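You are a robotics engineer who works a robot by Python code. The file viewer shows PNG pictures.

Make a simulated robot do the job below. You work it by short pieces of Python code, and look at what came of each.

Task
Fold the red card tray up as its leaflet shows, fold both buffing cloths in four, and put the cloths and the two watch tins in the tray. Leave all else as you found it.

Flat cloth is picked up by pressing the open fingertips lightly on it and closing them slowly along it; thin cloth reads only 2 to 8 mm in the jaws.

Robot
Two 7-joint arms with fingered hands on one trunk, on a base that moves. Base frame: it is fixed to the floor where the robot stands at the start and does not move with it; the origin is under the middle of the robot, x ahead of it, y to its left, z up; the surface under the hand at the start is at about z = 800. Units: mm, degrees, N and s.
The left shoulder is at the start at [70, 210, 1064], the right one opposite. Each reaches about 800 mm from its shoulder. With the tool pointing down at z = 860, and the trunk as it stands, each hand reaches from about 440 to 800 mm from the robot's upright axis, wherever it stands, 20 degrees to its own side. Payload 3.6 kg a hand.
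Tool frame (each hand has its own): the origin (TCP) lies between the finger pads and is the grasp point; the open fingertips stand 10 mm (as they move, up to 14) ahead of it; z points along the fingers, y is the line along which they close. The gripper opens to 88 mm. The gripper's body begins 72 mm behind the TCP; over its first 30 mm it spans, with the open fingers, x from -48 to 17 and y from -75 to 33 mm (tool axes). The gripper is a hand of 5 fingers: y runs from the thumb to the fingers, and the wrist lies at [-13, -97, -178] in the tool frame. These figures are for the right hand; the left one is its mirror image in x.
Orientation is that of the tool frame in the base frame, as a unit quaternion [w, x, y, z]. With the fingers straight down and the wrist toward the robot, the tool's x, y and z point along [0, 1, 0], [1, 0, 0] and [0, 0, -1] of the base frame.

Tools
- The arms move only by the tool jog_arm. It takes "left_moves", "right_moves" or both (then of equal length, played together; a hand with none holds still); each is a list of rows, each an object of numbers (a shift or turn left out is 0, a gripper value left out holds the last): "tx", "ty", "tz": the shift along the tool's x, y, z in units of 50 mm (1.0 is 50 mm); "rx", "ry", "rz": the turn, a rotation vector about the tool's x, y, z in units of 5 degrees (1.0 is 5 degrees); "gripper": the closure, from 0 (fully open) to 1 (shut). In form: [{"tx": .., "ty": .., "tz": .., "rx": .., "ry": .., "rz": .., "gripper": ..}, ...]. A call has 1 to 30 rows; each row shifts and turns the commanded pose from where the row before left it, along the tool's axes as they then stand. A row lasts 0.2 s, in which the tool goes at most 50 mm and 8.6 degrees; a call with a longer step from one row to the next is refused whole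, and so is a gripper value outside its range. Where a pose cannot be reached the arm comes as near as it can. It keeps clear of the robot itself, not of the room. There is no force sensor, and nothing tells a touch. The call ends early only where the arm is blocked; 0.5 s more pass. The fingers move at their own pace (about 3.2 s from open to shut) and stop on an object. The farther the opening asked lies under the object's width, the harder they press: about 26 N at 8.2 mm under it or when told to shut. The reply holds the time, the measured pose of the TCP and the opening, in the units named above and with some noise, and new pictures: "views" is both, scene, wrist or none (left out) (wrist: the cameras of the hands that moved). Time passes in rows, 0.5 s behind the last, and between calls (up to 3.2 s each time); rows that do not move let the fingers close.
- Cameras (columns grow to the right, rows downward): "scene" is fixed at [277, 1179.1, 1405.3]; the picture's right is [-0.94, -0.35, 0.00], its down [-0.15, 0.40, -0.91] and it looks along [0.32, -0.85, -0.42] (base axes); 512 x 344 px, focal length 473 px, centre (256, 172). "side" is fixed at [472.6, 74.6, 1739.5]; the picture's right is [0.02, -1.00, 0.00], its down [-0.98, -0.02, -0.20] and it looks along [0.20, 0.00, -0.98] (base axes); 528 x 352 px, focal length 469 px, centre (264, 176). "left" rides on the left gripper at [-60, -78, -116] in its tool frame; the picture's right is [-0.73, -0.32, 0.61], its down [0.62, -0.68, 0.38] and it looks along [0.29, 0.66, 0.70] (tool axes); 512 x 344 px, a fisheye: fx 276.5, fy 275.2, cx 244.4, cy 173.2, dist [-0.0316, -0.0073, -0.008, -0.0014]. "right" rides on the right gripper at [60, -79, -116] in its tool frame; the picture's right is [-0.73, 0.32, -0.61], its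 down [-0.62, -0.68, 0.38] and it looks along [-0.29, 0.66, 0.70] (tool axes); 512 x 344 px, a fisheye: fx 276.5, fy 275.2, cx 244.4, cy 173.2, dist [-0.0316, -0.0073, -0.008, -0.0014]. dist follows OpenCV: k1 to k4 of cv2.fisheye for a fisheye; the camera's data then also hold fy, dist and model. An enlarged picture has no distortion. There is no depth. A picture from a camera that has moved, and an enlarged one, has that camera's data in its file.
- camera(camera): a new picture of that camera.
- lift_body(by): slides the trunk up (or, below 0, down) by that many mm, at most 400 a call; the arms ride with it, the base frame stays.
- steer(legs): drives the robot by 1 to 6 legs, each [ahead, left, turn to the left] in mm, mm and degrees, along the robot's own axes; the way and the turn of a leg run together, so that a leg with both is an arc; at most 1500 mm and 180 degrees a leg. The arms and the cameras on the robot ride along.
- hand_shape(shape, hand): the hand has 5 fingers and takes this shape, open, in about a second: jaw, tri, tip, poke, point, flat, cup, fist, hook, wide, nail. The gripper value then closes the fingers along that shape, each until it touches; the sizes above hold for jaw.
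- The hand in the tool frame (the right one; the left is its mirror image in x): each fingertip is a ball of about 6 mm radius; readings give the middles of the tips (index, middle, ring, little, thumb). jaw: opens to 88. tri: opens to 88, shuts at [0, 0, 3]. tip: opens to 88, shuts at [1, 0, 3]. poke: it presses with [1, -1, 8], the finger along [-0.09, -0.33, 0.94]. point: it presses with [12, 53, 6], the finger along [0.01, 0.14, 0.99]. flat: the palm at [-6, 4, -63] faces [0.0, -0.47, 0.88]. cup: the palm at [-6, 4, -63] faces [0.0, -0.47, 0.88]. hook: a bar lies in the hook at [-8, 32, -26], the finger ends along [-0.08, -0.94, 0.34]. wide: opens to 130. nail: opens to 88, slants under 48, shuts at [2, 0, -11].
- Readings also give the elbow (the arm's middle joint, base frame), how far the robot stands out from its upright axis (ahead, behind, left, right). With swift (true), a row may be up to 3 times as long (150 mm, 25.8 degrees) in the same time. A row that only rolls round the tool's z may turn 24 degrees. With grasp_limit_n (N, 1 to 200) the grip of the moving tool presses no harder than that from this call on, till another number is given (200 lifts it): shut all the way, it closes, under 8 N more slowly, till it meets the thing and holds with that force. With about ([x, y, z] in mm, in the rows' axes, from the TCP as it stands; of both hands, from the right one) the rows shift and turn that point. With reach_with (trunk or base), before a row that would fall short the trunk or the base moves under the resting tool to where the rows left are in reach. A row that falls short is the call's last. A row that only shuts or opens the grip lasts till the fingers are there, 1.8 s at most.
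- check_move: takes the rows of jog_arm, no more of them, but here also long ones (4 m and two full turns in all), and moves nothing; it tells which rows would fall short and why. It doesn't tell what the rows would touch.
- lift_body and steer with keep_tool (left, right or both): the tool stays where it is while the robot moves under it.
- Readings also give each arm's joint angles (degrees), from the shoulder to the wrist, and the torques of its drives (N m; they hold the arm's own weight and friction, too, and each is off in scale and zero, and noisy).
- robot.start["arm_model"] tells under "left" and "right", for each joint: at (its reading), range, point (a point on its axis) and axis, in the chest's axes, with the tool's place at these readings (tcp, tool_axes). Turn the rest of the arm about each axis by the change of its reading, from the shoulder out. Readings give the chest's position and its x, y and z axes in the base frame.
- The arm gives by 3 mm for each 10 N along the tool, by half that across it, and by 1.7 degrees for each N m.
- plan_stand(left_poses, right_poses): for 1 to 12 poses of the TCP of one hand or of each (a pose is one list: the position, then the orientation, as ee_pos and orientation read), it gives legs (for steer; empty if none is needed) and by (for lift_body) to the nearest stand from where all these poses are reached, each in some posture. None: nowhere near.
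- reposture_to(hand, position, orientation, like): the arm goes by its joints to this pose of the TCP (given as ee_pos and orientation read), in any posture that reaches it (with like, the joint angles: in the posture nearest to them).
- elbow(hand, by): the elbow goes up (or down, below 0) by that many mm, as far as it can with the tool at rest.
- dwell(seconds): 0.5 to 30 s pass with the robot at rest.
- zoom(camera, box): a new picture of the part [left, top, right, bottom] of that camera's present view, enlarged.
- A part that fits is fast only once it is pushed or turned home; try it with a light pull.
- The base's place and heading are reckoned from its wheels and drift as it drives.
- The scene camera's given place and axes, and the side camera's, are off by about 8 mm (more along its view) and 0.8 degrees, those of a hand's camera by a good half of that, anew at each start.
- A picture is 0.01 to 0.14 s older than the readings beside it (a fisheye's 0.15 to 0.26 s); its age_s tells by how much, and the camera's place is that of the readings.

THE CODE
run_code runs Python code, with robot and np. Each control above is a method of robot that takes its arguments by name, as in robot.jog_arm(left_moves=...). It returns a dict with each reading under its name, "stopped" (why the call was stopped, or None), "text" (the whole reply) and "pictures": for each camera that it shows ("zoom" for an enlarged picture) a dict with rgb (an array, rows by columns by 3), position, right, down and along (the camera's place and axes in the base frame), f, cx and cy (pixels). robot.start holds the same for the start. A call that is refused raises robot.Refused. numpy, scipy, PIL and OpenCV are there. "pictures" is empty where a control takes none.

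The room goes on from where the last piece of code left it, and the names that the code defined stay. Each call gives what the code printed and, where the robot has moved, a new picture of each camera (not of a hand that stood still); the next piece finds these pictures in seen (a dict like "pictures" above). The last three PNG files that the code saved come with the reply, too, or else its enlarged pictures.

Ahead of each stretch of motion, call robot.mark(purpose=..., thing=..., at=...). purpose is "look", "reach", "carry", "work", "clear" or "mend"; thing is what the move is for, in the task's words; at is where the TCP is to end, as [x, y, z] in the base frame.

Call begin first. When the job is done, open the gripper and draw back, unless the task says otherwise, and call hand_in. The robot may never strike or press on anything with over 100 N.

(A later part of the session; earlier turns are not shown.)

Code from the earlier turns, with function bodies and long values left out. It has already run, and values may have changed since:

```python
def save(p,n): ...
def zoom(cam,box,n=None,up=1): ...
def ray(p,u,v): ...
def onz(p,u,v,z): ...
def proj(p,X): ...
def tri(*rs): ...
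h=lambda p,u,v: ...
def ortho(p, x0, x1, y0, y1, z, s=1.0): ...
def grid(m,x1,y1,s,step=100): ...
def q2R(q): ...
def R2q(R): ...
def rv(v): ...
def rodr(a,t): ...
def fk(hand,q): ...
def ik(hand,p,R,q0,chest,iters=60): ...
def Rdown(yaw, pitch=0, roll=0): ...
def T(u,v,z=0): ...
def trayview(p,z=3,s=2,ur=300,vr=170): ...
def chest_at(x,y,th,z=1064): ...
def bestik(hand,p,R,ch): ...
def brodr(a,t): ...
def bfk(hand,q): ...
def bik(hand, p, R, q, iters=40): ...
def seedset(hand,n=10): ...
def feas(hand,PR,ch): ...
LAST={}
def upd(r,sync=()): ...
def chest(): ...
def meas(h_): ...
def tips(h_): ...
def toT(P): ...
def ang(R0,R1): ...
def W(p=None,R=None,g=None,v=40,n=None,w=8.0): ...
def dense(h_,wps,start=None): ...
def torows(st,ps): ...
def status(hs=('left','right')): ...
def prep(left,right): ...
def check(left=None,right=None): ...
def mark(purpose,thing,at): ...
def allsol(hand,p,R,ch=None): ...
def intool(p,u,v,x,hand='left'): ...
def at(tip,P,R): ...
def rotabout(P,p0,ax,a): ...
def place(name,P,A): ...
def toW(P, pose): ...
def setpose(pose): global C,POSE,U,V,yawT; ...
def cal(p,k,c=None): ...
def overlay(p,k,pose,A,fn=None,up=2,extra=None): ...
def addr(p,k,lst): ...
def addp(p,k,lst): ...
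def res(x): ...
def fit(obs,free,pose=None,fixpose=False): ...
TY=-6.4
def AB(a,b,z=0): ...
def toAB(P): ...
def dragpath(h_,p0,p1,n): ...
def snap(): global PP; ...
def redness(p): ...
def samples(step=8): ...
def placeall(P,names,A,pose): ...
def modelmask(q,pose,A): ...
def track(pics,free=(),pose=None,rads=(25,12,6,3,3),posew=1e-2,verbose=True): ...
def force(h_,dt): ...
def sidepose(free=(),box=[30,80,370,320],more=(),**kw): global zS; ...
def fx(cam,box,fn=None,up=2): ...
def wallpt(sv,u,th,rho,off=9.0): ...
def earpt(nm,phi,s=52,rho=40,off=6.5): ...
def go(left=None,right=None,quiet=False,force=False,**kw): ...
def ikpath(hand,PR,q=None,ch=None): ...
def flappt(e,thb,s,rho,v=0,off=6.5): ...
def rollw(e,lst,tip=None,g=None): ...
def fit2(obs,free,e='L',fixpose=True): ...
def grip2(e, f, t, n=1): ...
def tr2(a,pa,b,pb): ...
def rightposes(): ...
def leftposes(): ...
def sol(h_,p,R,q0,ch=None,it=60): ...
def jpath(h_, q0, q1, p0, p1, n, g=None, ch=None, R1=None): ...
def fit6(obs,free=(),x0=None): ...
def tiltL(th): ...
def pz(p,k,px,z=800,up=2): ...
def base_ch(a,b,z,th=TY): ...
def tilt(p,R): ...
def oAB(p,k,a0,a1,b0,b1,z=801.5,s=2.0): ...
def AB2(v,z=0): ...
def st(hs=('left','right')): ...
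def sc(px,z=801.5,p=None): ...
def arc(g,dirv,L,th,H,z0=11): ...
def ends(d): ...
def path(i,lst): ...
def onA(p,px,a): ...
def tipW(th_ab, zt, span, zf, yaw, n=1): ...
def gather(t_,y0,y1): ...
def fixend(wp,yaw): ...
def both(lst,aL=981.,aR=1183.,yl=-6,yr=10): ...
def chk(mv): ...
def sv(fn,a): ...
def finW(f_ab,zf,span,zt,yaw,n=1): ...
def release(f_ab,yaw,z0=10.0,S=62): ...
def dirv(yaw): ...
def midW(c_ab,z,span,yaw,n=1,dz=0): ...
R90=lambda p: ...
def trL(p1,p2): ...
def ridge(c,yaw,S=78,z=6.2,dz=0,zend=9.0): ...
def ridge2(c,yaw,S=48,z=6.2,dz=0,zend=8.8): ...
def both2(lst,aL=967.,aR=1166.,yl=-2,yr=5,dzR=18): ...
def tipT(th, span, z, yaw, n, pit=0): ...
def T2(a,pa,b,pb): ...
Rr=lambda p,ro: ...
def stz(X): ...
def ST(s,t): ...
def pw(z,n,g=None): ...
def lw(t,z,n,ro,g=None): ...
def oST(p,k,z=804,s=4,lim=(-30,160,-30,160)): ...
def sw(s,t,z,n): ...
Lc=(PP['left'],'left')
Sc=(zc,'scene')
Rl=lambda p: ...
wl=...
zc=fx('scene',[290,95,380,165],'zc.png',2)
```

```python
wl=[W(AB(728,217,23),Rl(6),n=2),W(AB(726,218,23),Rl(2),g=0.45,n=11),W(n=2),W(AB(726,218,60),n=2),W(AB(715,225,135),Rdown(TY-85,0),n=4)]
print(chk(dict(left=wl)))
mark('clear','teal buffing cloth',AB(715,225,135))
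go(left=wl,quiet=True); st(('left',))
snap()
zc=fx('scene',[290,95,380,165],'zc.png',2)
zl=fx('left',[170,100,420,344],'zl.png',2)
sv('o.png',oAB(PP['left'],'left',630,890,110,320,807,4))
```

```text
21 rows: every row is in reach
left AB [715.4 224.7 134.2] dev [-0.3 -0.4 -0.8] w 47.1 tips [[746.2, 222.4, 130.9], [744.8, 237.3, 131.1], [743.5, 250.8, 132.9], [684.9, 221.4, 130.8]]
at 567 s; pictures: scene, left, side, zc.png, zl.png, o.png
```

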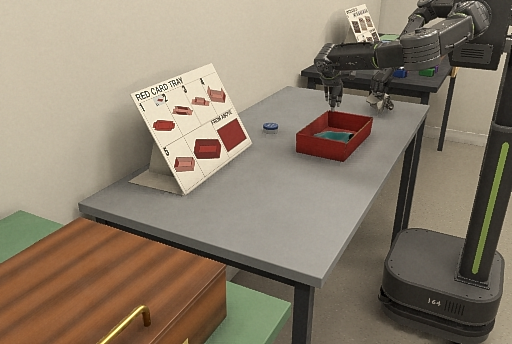

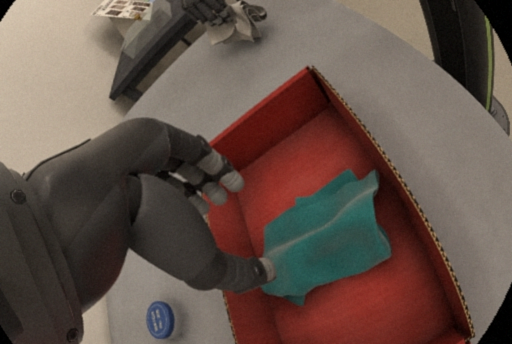

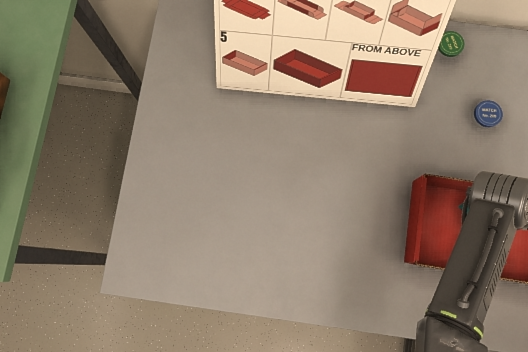

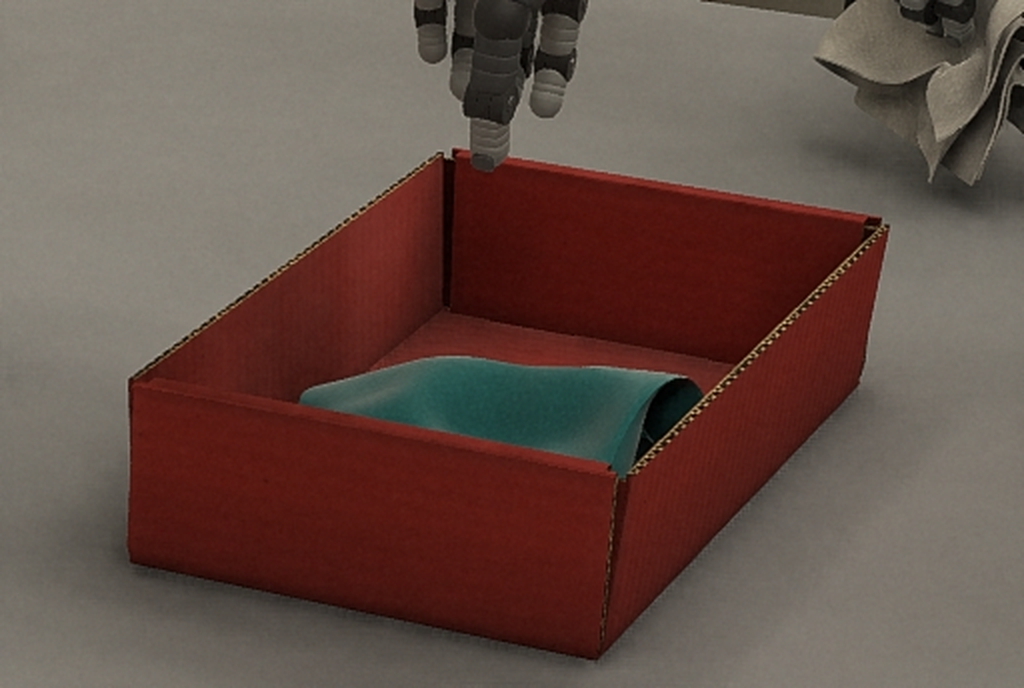

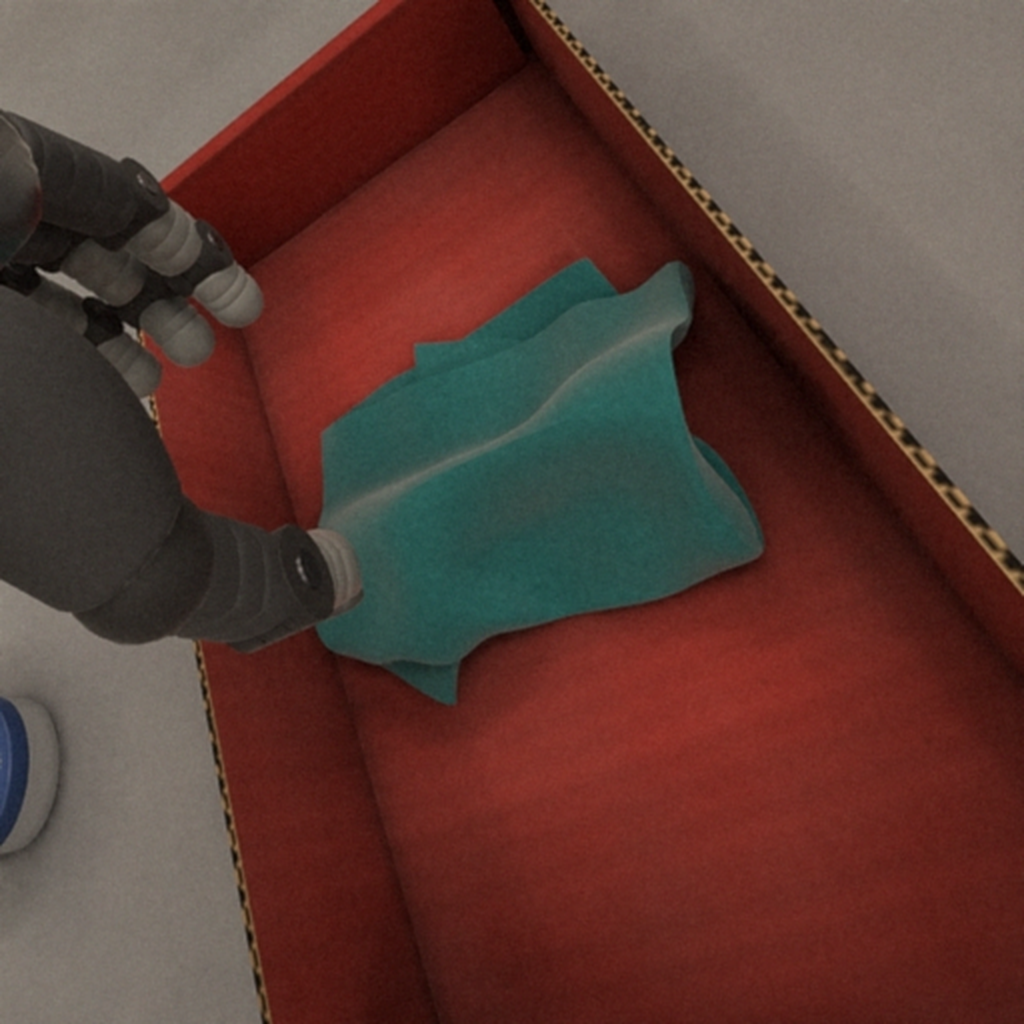

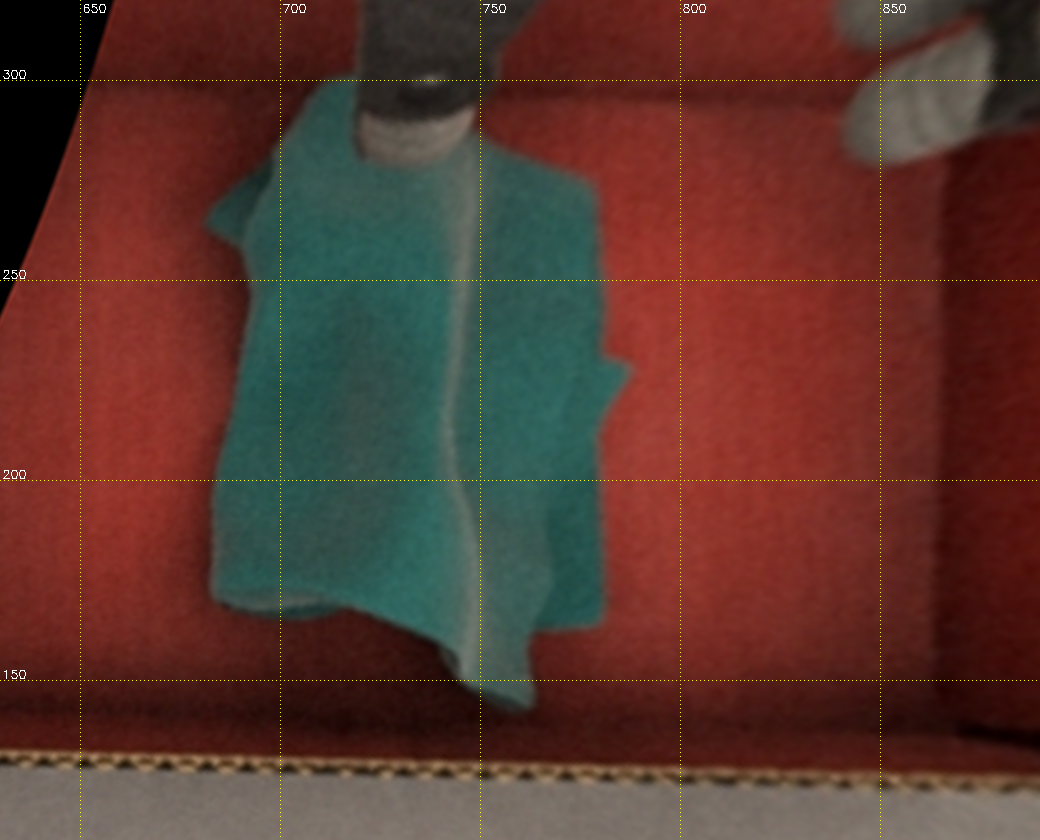

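```python
Rs=Rdown(TY-90,-24); P,R_=meas('left'); idx=((tips('left')-P)@R_)[0]; print(idx)
def sw(a,b,z,n): return W(at(idx,AB(a,b,z+0.5),Rs),Rs,n=n)
wl=[sw(742,182,60,4),sw(745,182,24,3),sw(750,182,12.4,3),sw(778,183,12.4,5),W(n=1),sw(778,183,45,2),W(AB(735,225,135),Rdown(TY-80,0),n=4)]
print(chk(dict(left=wl)))
mark('work','teal buffing cloth',wl[3]['p'])
go(left=wl,quiet=True); st(('left',))
snap()
zc=fx('scene',[290,95,380,165],'zc.png',2)
zl=fx('left',[170,100,420,344],'zl.png',2)
sv('o.png',oAB(PP['left'],'left',630,890,110,320,807,4))
```

```text
[-5.1 30.4  3.4]
22 rows: every row is in reach
left AB [735.  225.1 133.7] dev [ 0.1 -0.  -1.3] w 48.7 tips [[765.8, 226.1, 130.4], [762.9, 239.9, 131.1], [761.3, 253.4, 132.4], [703.9, 219.2, 130.3]]
at 572 s; pictures: scene, left, side, zc.png, zl.png, o.png
```

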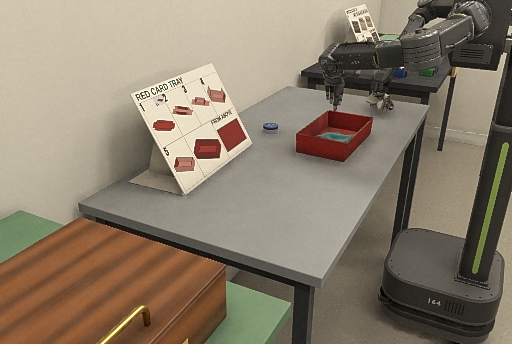

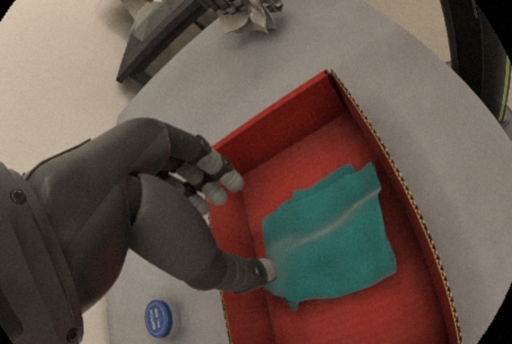

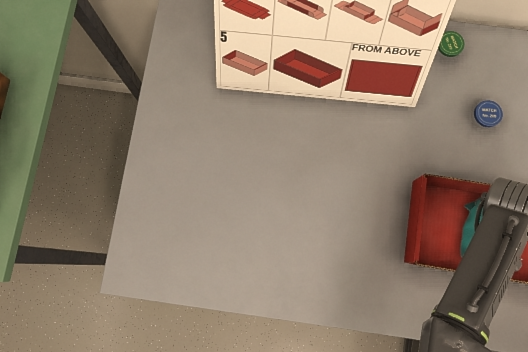

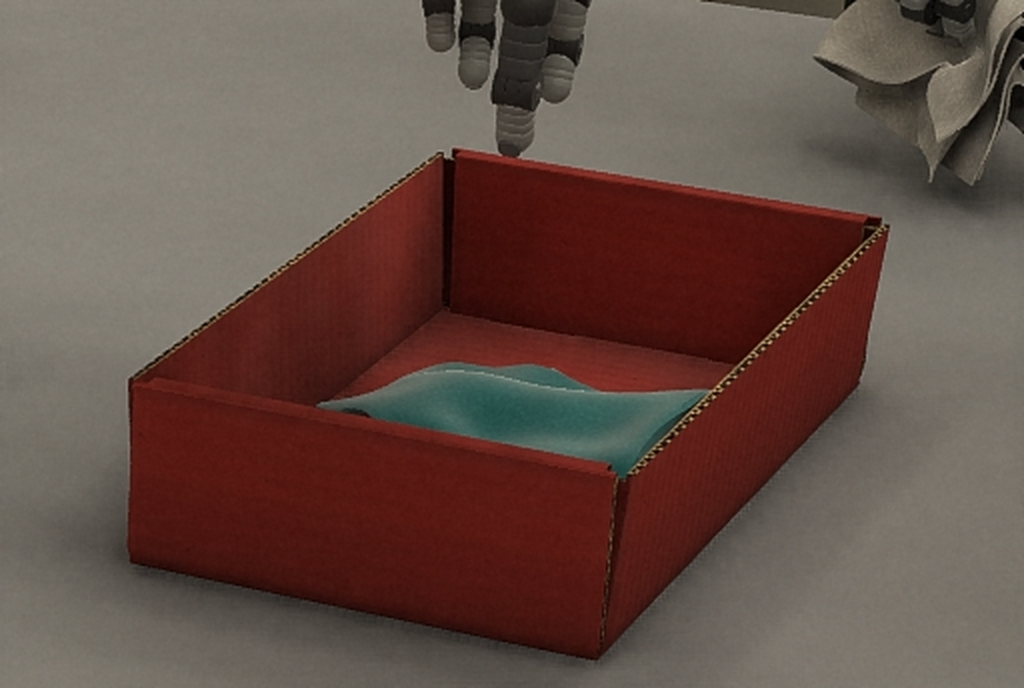

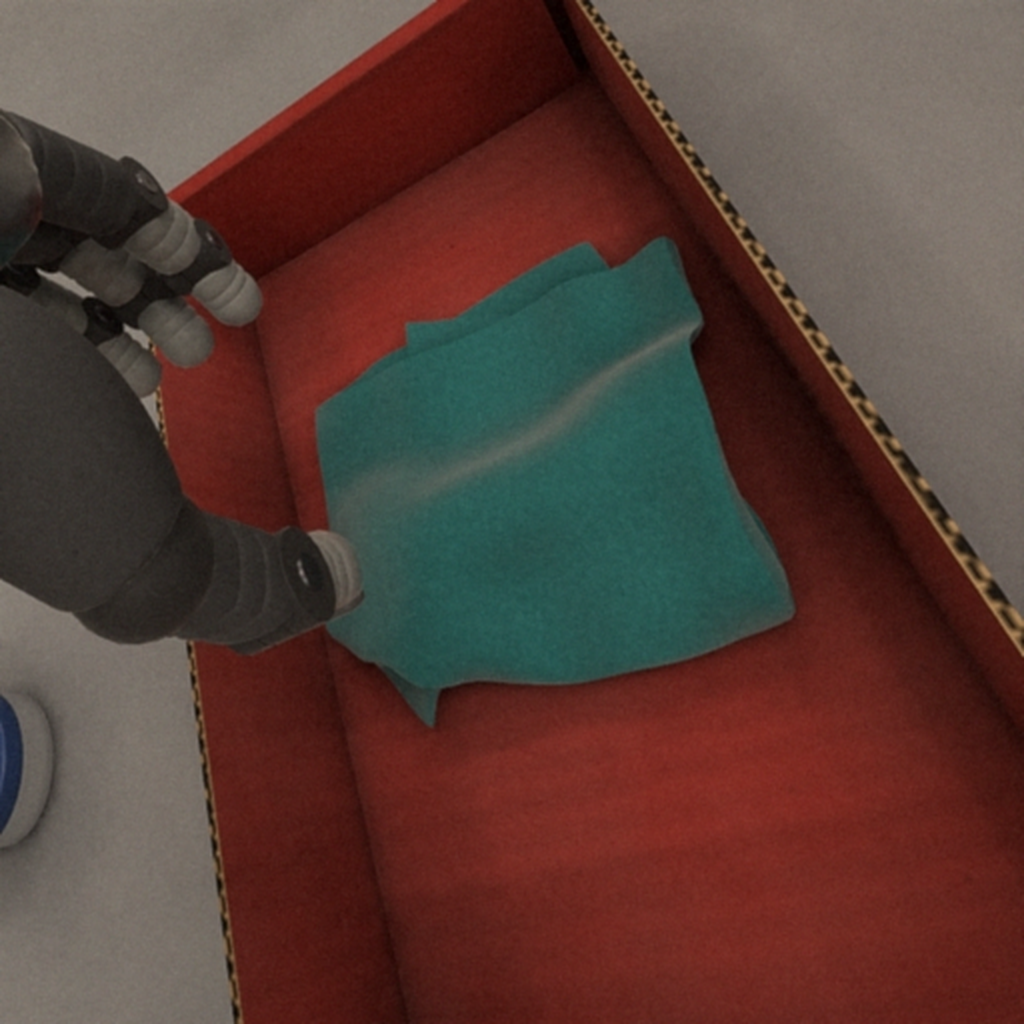

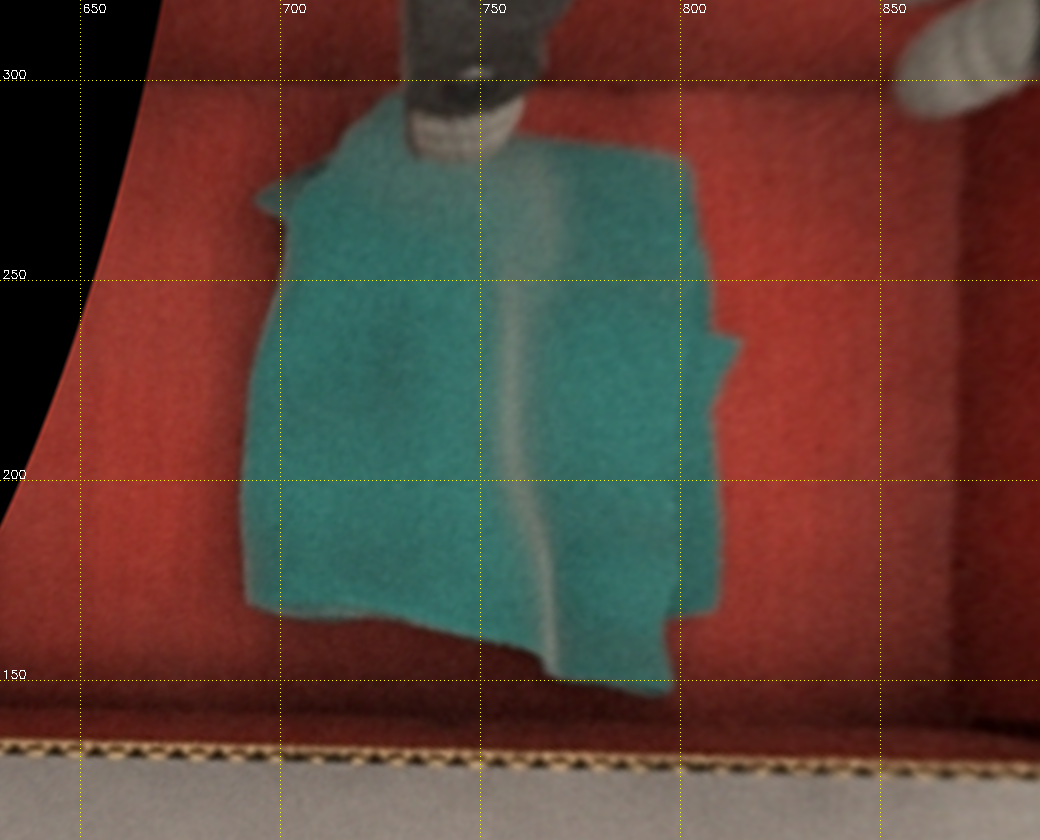

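```python
wl=[sw(784,181,40,4),sw(785,180,16.8,2),sw(785,167,15.5,3),sw(784,155,15.0,3),W(n=1),sw(784,157,48,2),W(AB(745,215,135),Rdown(TY-80,0),n=4)]
print(chk(dict(left=wl)))
mark('work','teal buffing cloth',wl[3]['p'])
go(left=wl,quiet=True); st(('left',))
snap()
zc=fx('scene',[290,95,380,165],'zc.png',2)
zl=fx('left',[170,100,420,344],'zl.png',2)
sv('o.png',np.hstack([oAB(PP['left'],'left',650,890,110,320,807,3.5),oAB(PP['left'],'left',640,880,380,590,827,3.5)]))
```

```text
19 rows: every row is in reach
left AB [745.1 215.  134. ] dev [-0.  -0.1 -1. ] w 48.4 tips [[775.9, 215.9, 130.7], [773.1, 229.6, 131.4], [771.4, 243.2, 132.6], [714.0, 209.1, 130.6]]
at 576 s; pictures: scene, left, side, zc.png, zl.png, o.png
```

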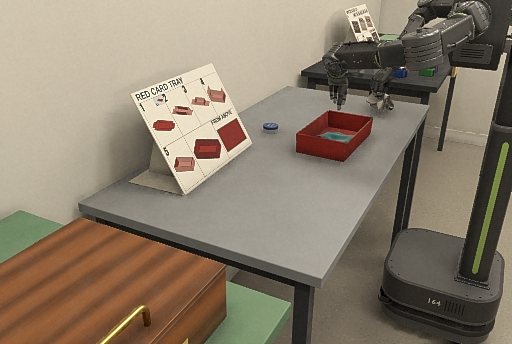

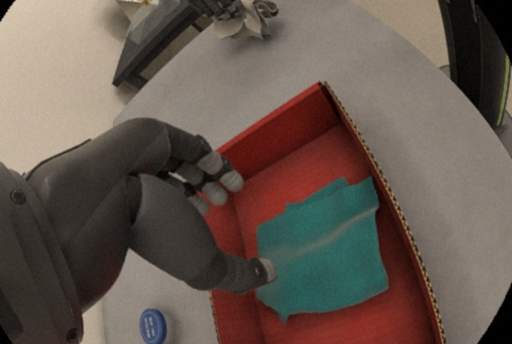

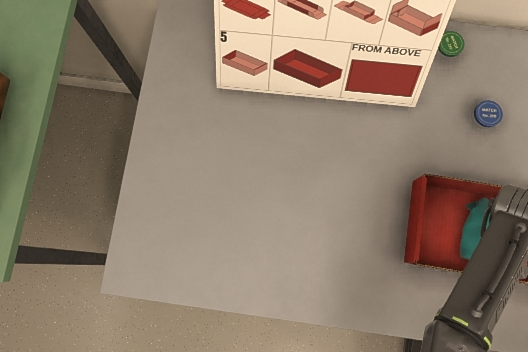

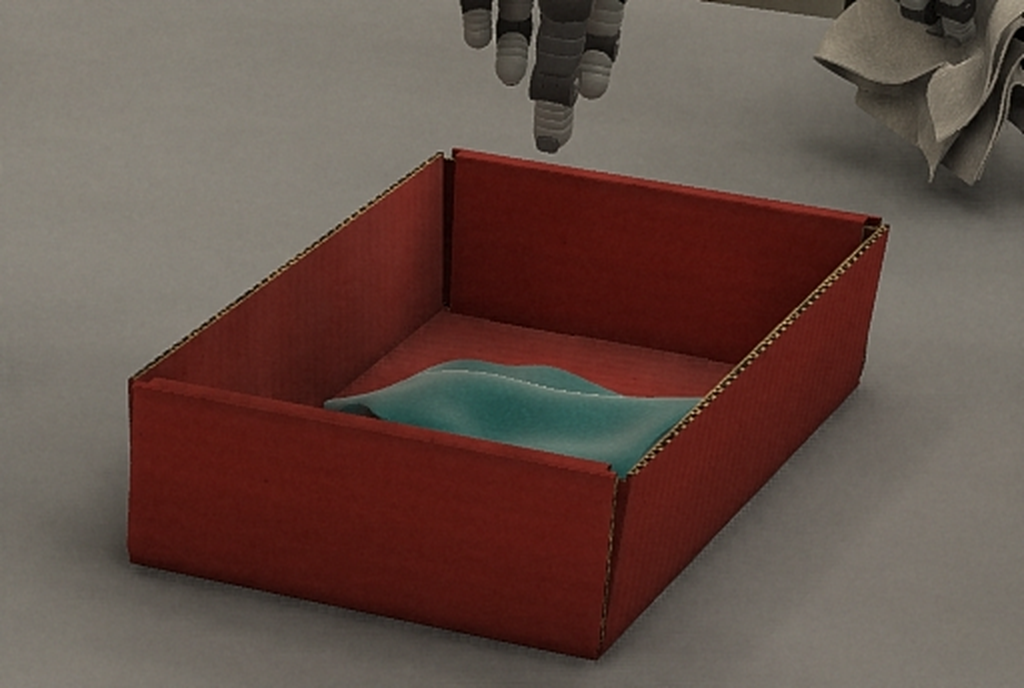

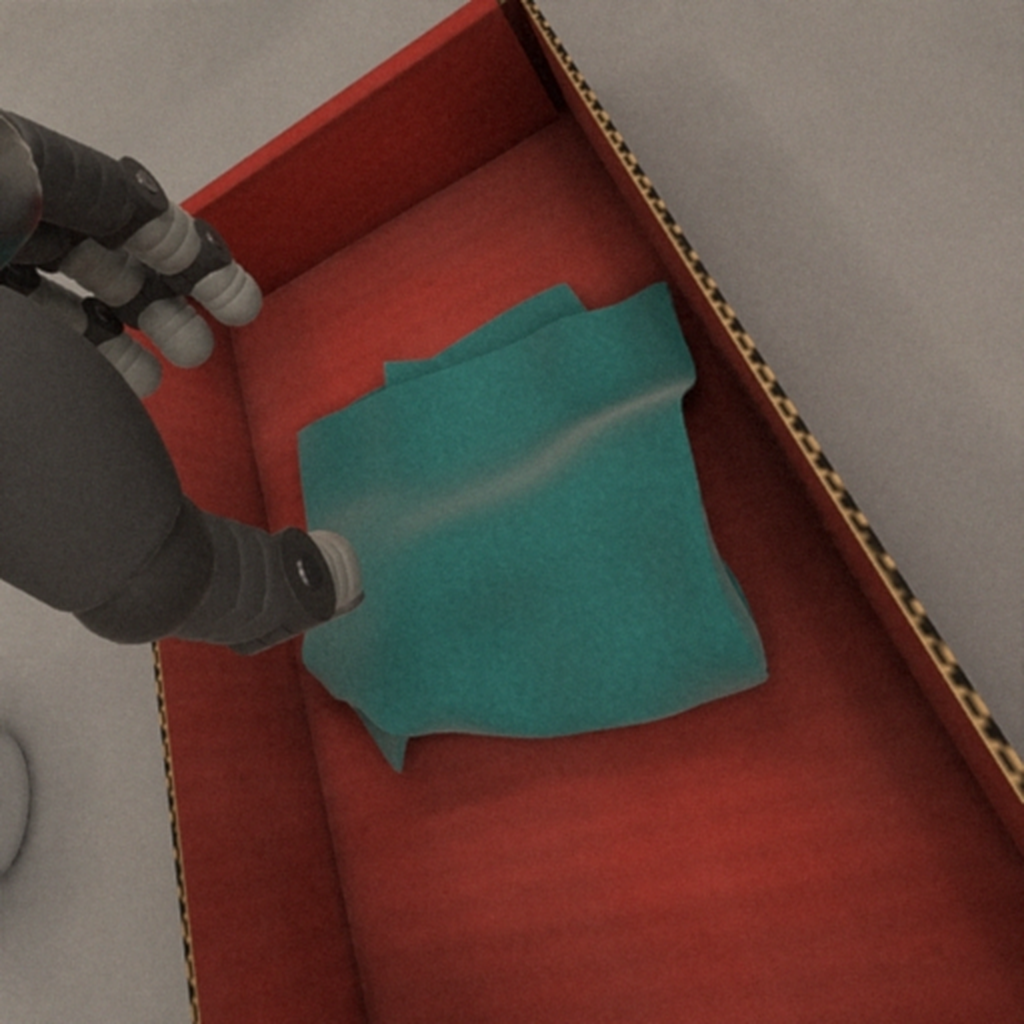

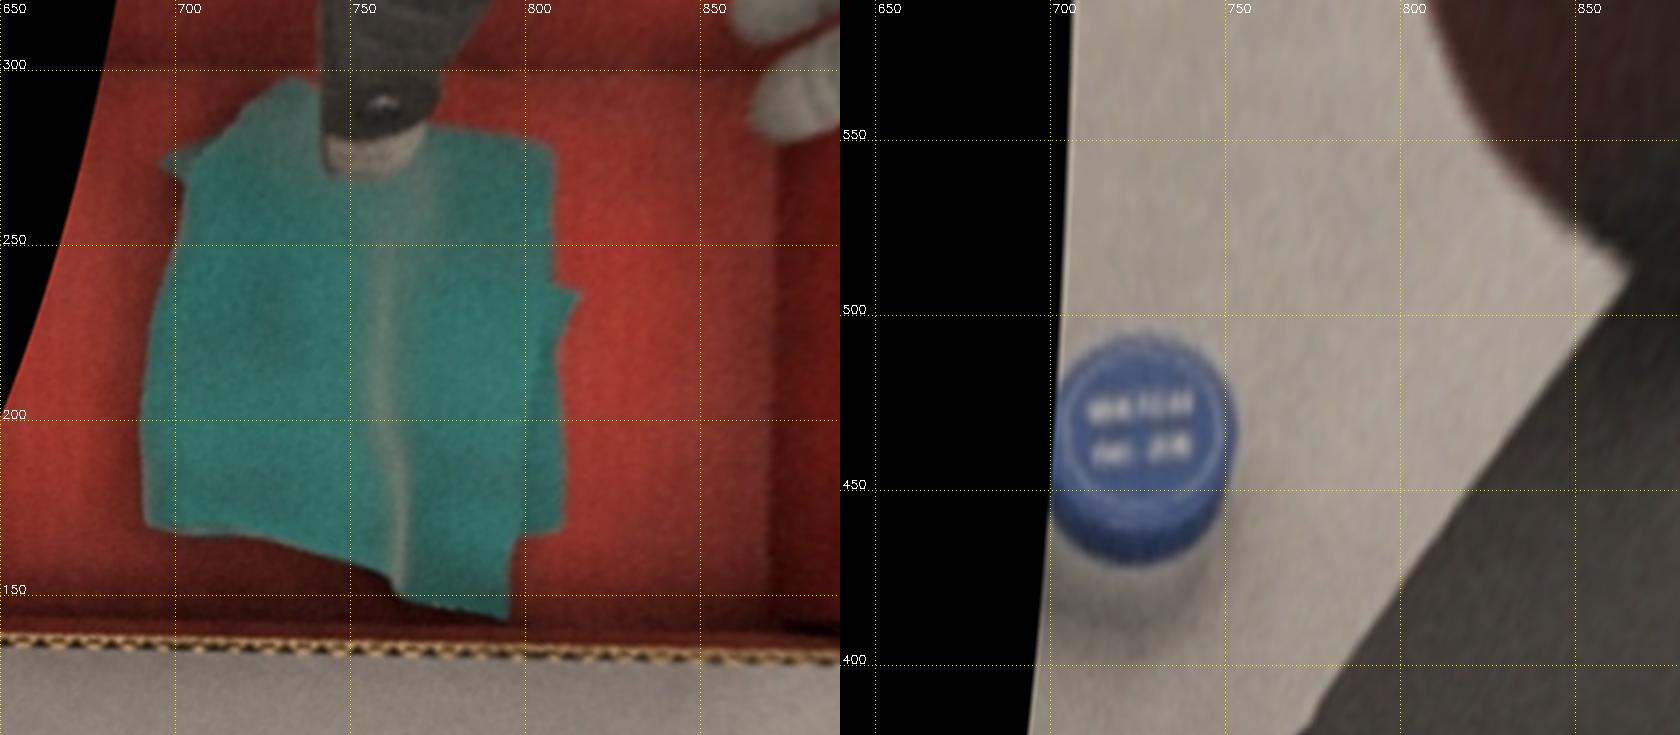

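```python
wl=[W(AB(722,330,125),Rdown(TY-48,0),g=0.1,n=5),W(AB(720,450,85),Rdown(TY-15,0),n=5)]
wr=[W(AB(1110,172,140),Rdown(TY+70,0),n=3),W(AB(1000,190,150),Rdown(TY+80,3),n=4),W(AB(790,214,150),Rdown(TY+96,8),n=7)]
t=chk(dict(left=wl,right=wr)); print(t)
if 'every row' in t:
    mark('carry','cream buffing cloth',AB(803,214,27))
    go(left=wl,right=wr,quiet=True); st()
    print(toAB(np.array(LAST['left_elbow'])).round(0),toAB(np.array(LAST['right_elbow'])).round(0),LAST['right_joint angles'])
    snap()
    zc=fx('scene',[285,65,385,165],'zc.png',2)
```

```text
14 rows: every row is in reach
left AB [719.8 450.   83.2] dev [ 0.1  0.2 -1.8] w 79.0 tips [[736.1, 493.4, 79.8], [723.1, 495.8, 79.5], [708.5, 500.5, 83.2], [707.9, 404.6, 81.9]]
right AB [788.9 215.4 148.7] dev [ 1.5  0.9 -1.3] w 2.2 tips [[779.0, 209.3, 145.7], [779.8, 222.9, 146.3], [783.6, 239.0, 148.1], [792.8, 212.2, 147.7]]
[618.  79. 330.] [1189.  166.  364.] [80.5, -6.4, -98.2, 74.5, 98.9, -37.6, -23.3]
at 580 s; pictures: scene, right, left, side, zc.png
```

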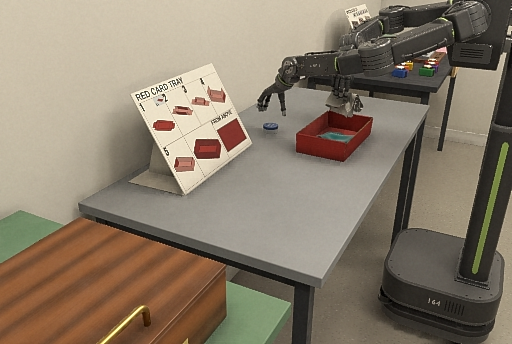

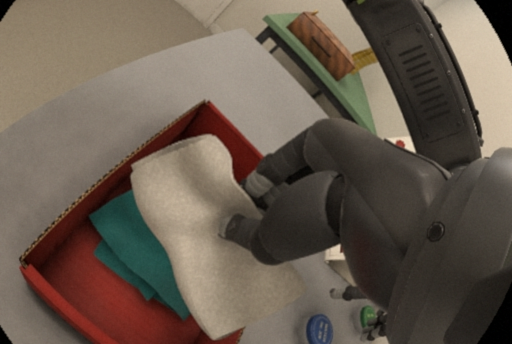

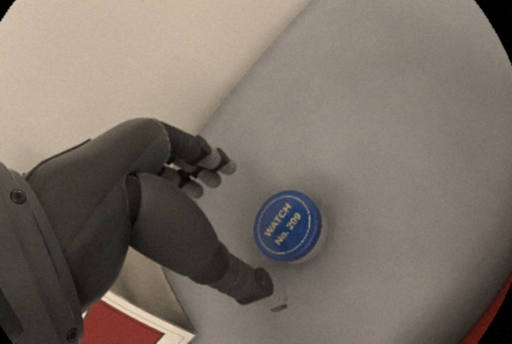

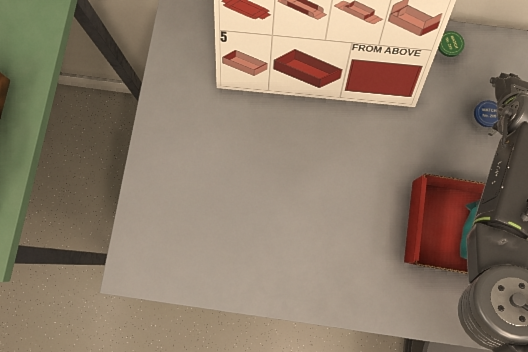

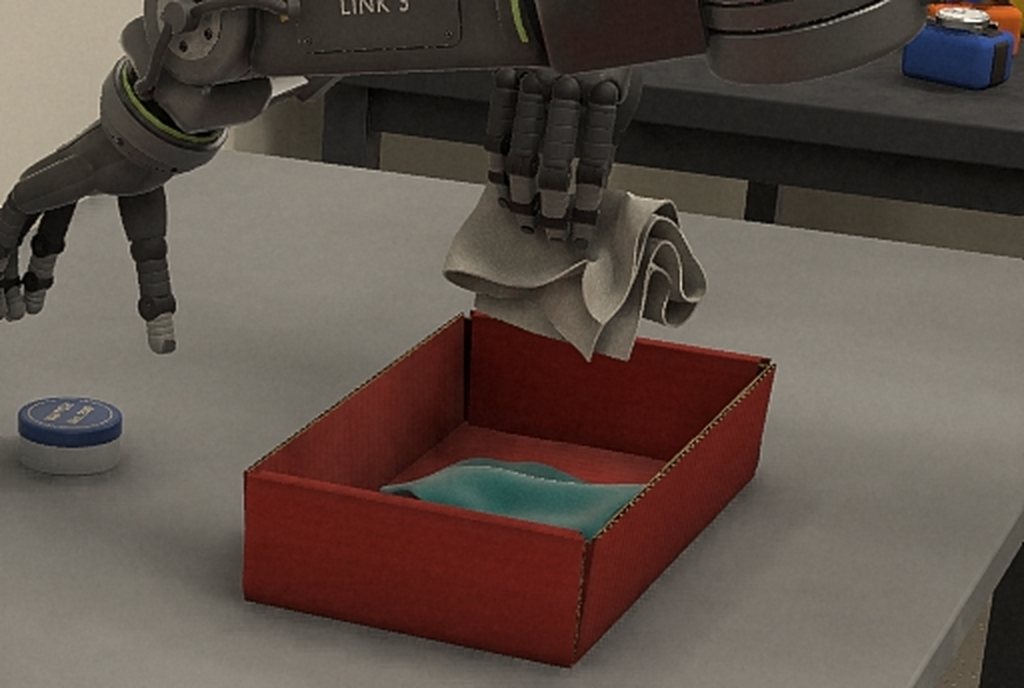

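```python
Rc=(PP['right'],'right'); Sc=(zc,'scene')
for nm,p1,p2 in [('spine near',(132,168),(705,290)),('ridge near',(210,135),(668,202))]:
    print(nm,T2(Rc,(p1[0]*2,p1[1]*2),Sc,p2))
for z in (115,130,145): print(z,'spine far',toAB(pz(PP['right'],'right',(213*2,340*2),800+z)).round(0),'ridge far',toAB(pz(PP['right'],'right',(305*2,285*2),830+z)).round(0))
for a_ in (750,770): print([onA(zc,p,a_) for p in [(590,360),(628,359),(477,305),(445,272)]])
```

```text
spine near ([788.0, 151.0, 124.0], 0.7)
ridge near ([773.0, 170.0, 170.0], 0.0)
115 spine far [841. 250. 115.] ridge far [785. 283. 145.]
130 spine far [846. 241. 130.] ridge far [799. 267. 160.]
145 spine far [851. 233. 145.] ridge far [813. 252. 175.]
[array([750. , 191.8,  91.4]), array([750. , 172.7,  94.9]), array([750. , 252. , 110.6]), array([750. , 269.9, 125.1])]
[array([770. , 197.5,  84.6]), array([770. , 178.2,  88.2]), array([770. , 258.4, 104.1]), array([770. , 276.6, 118.8])]
at 580 s; pictures: none, as the robot has not moved
```

```python
Rr=lambda p: Rdown(TY+104,p)
wr=[W(AB(768,215,104),Rr(10),n=3),W(AB(772,215,82),n=2),W(AB(789,215,62),Rr(3),n=2),W(AB(802,215,45),Rr(-7),n=2),W(AB(806,215,31),Rr(-13),n=2)]
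t=chk(dict(right=wr)); print(t)
if 'every row' in t:
    go(right=wr,quiet=True); st(('right',))
    snap()
    zc=fx('scene',[290,95,380,165],'zc.png',2)
    zr=fx('right',[60,80,350,344],'zr.png',2)
```

```text
11 rows: every row is in reach
right AB [805.  215.9  30.2] dev [ 1.   0.9 -0.8] w 2.2 tips [[797.7, 208.9, 23.7], [796.2, 222.3, 25.0], [796.7, 238.5, 28.6], [809.3, 213.3, 30.5]]
at 583 s; pictures: scene, right, side, zc.png, zr.png
```

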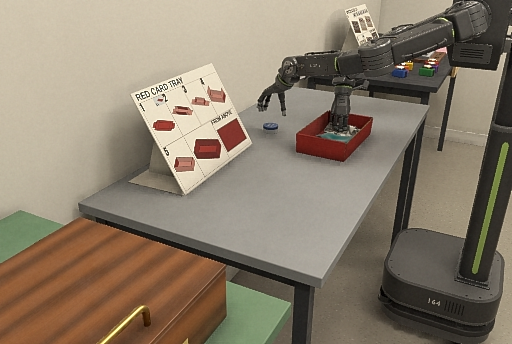

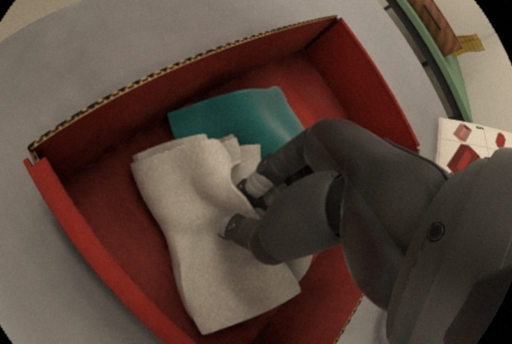

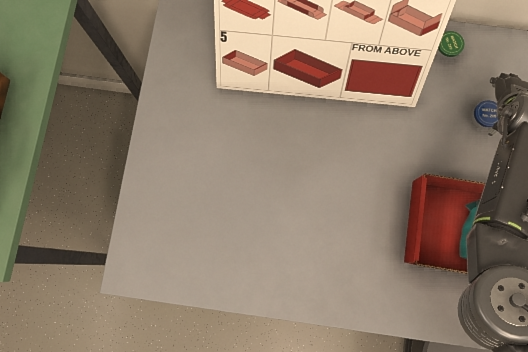

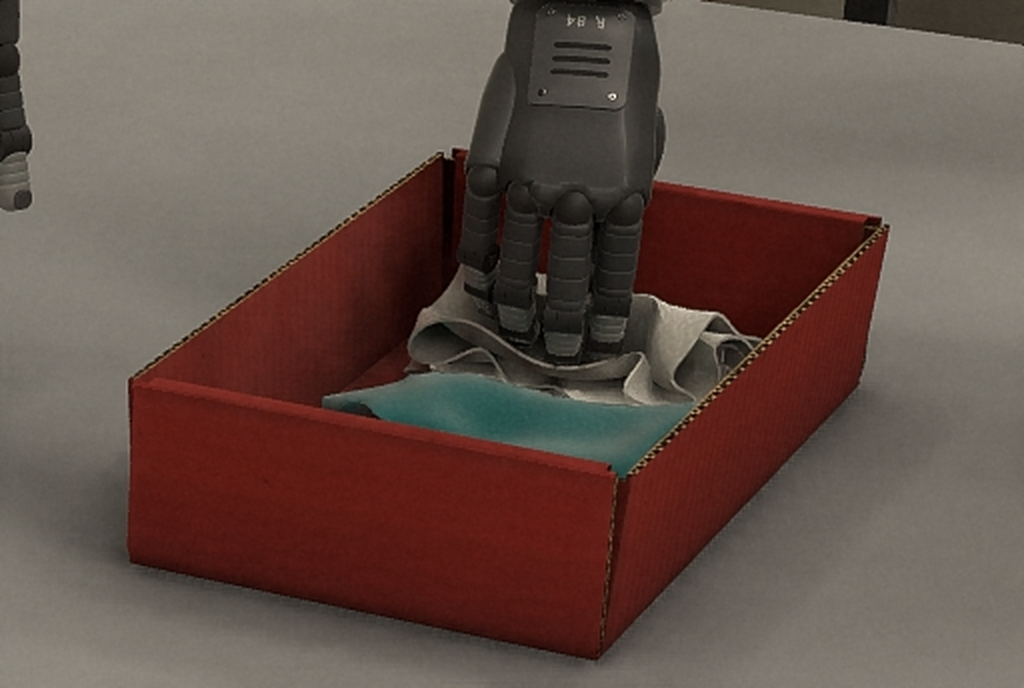

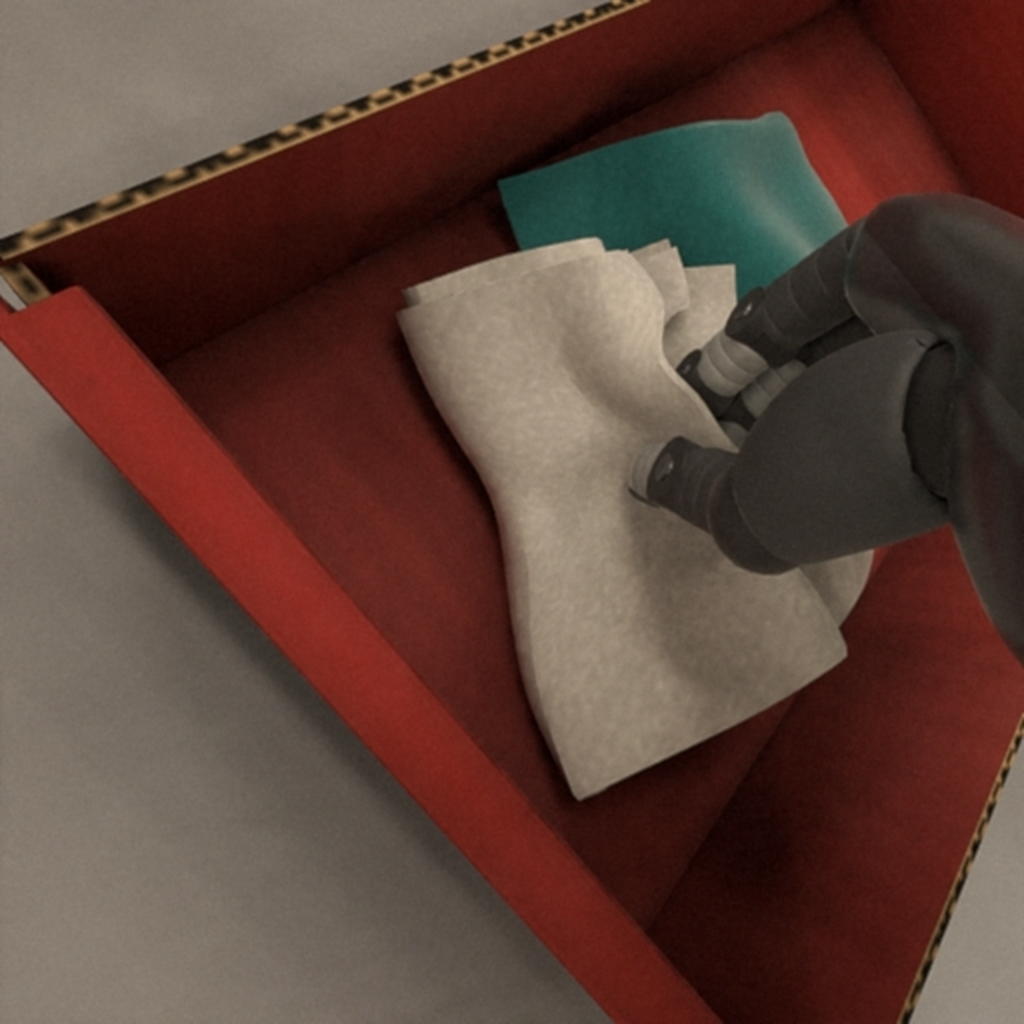

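```python
wr=[W(AB(807,215,33),Rr(-10),g=0.56,n=9),W(n=2),W(AB(803,215,65),n=2),W(AB(815,210,140),Rdown(TY+90,0),n=3)]
t=chk(dict(right=wr)); print(t)
mark('clear','cream buffing cloth',AB(815,210,140))
go(right=wr,quiet=True); st(('right',))
snap()
zc=fx('scene',[290,95,380,165],'zc.png',2)
zr=fx('right',[40,80,300,344],'zr.png',2)
sv('o.png',oAB(PP['right'],'right',650,890,110,320,812,4))
```

```text
16 rows: every row is in reach
right AB [813.3 211.2 139.3] dev [ 1.4  1.5 -0.7] w 37.2 tips [[788.6, 206.9, 136.3], [788.1, 220.6, 136.1], [788.0, 233.8, 138.7], [839.3, 210.7, 135.5]]
at 587 s; pictures: scene, right, side, zc.png, zr.png, o.png
```

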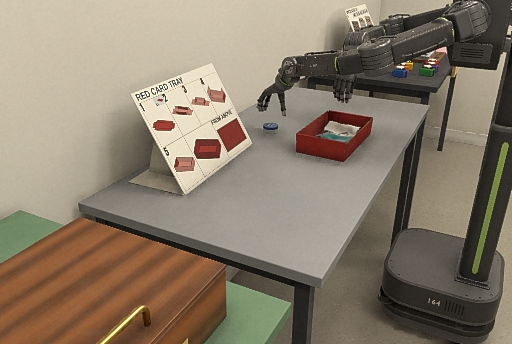

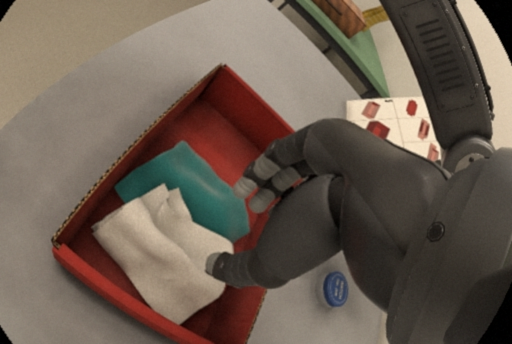

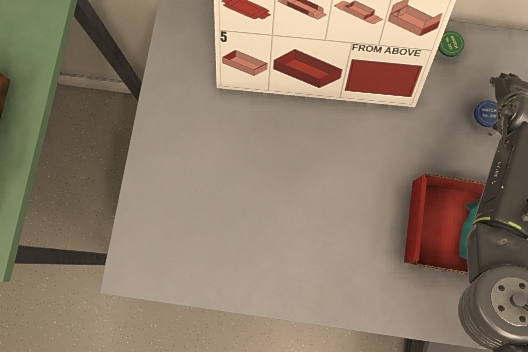

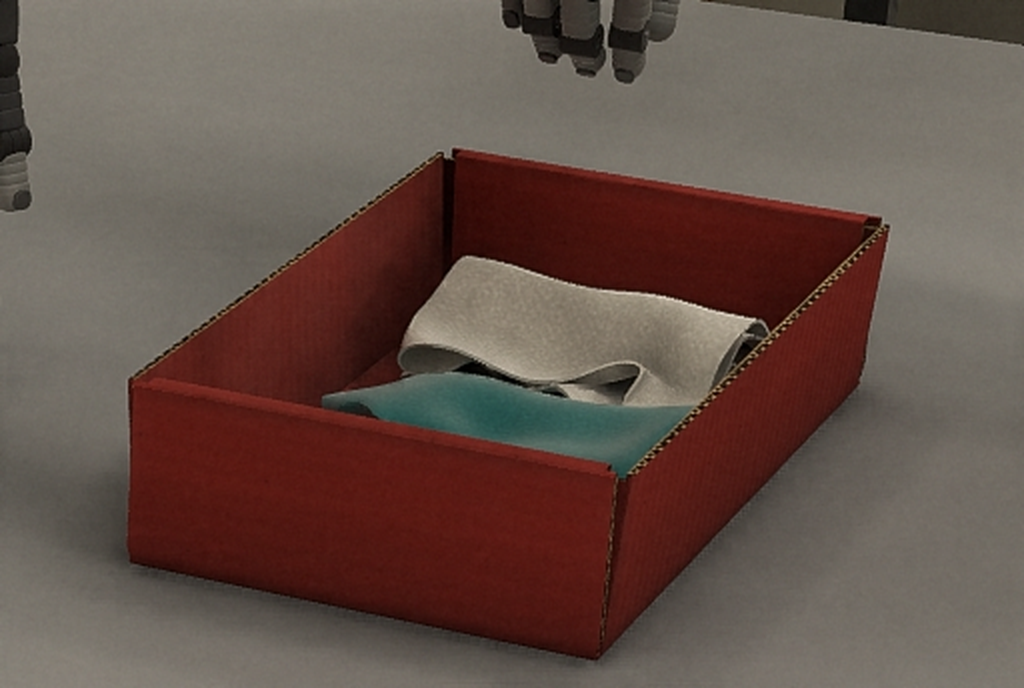

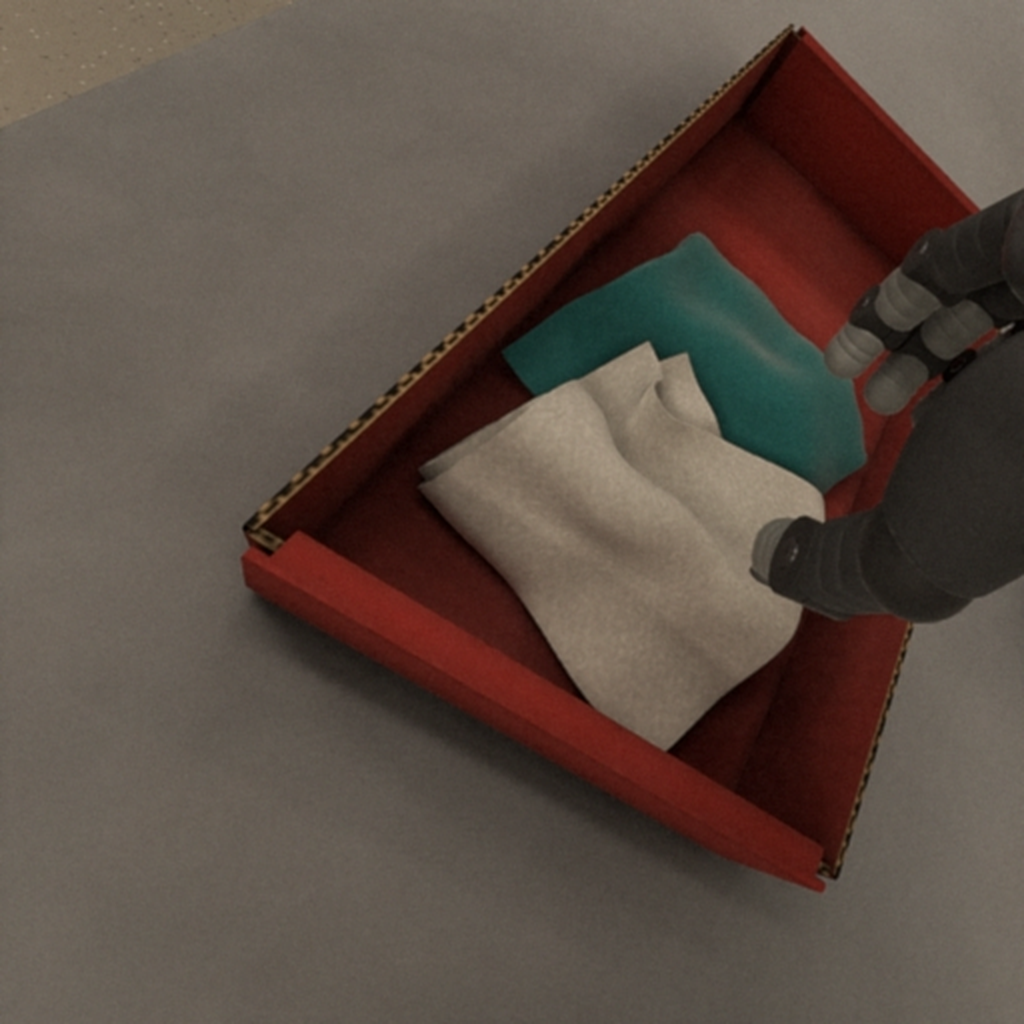

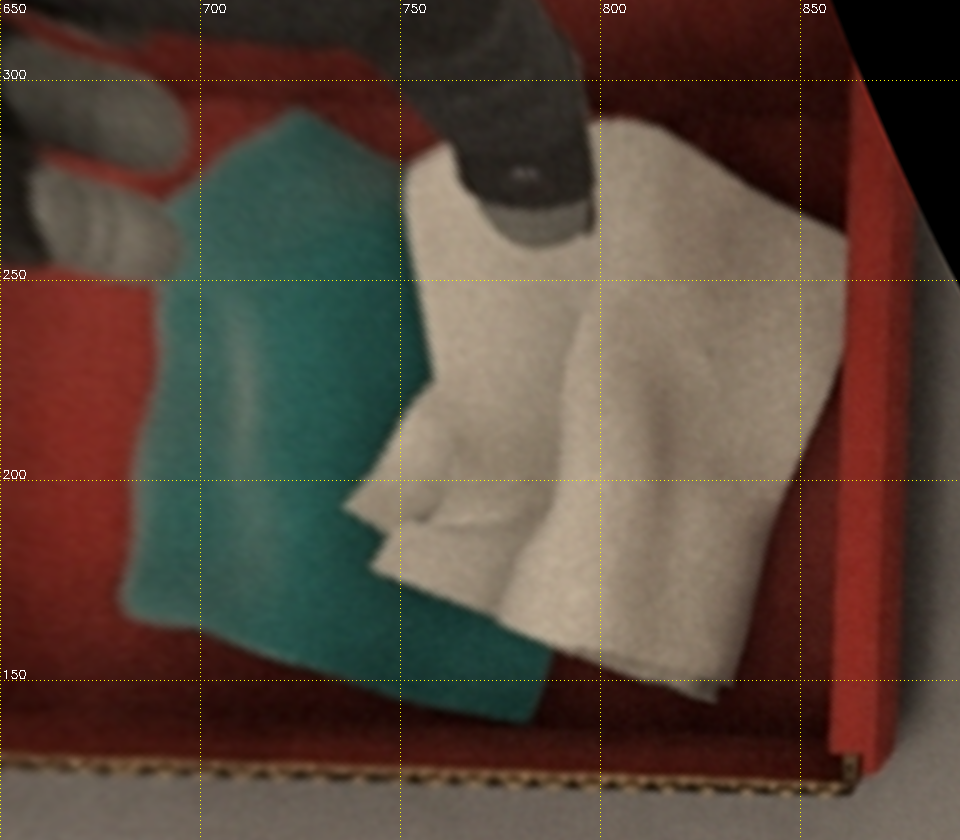

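```python
Rc=(zr,'right'); Sc=(zc,'scene')
for nm,p1,p2 in [('ridge near',(572,386),(761,321)),('ridge far',(790,640),(470,257)),('wrinkle',(660,380),(638,366)),('loop far left',(822,495),(400,355))]:
    print(nm,T2(Rc,p1,Sc,p2))
zr2=fx('right',[80,160,250,330],'zr2.png',2)
```

```text
ridge near ([795.0, 159.0, 47.0], 4.5)
ridge far ([821.0, 272.0, 44.0], 0.0)
wrinkle ([766.0, 189.0, 33.0], 0.8)
loop far left ([759.0, 274.0, 24.0], 1.5)
at 587 s; pictures: zr2.png
```

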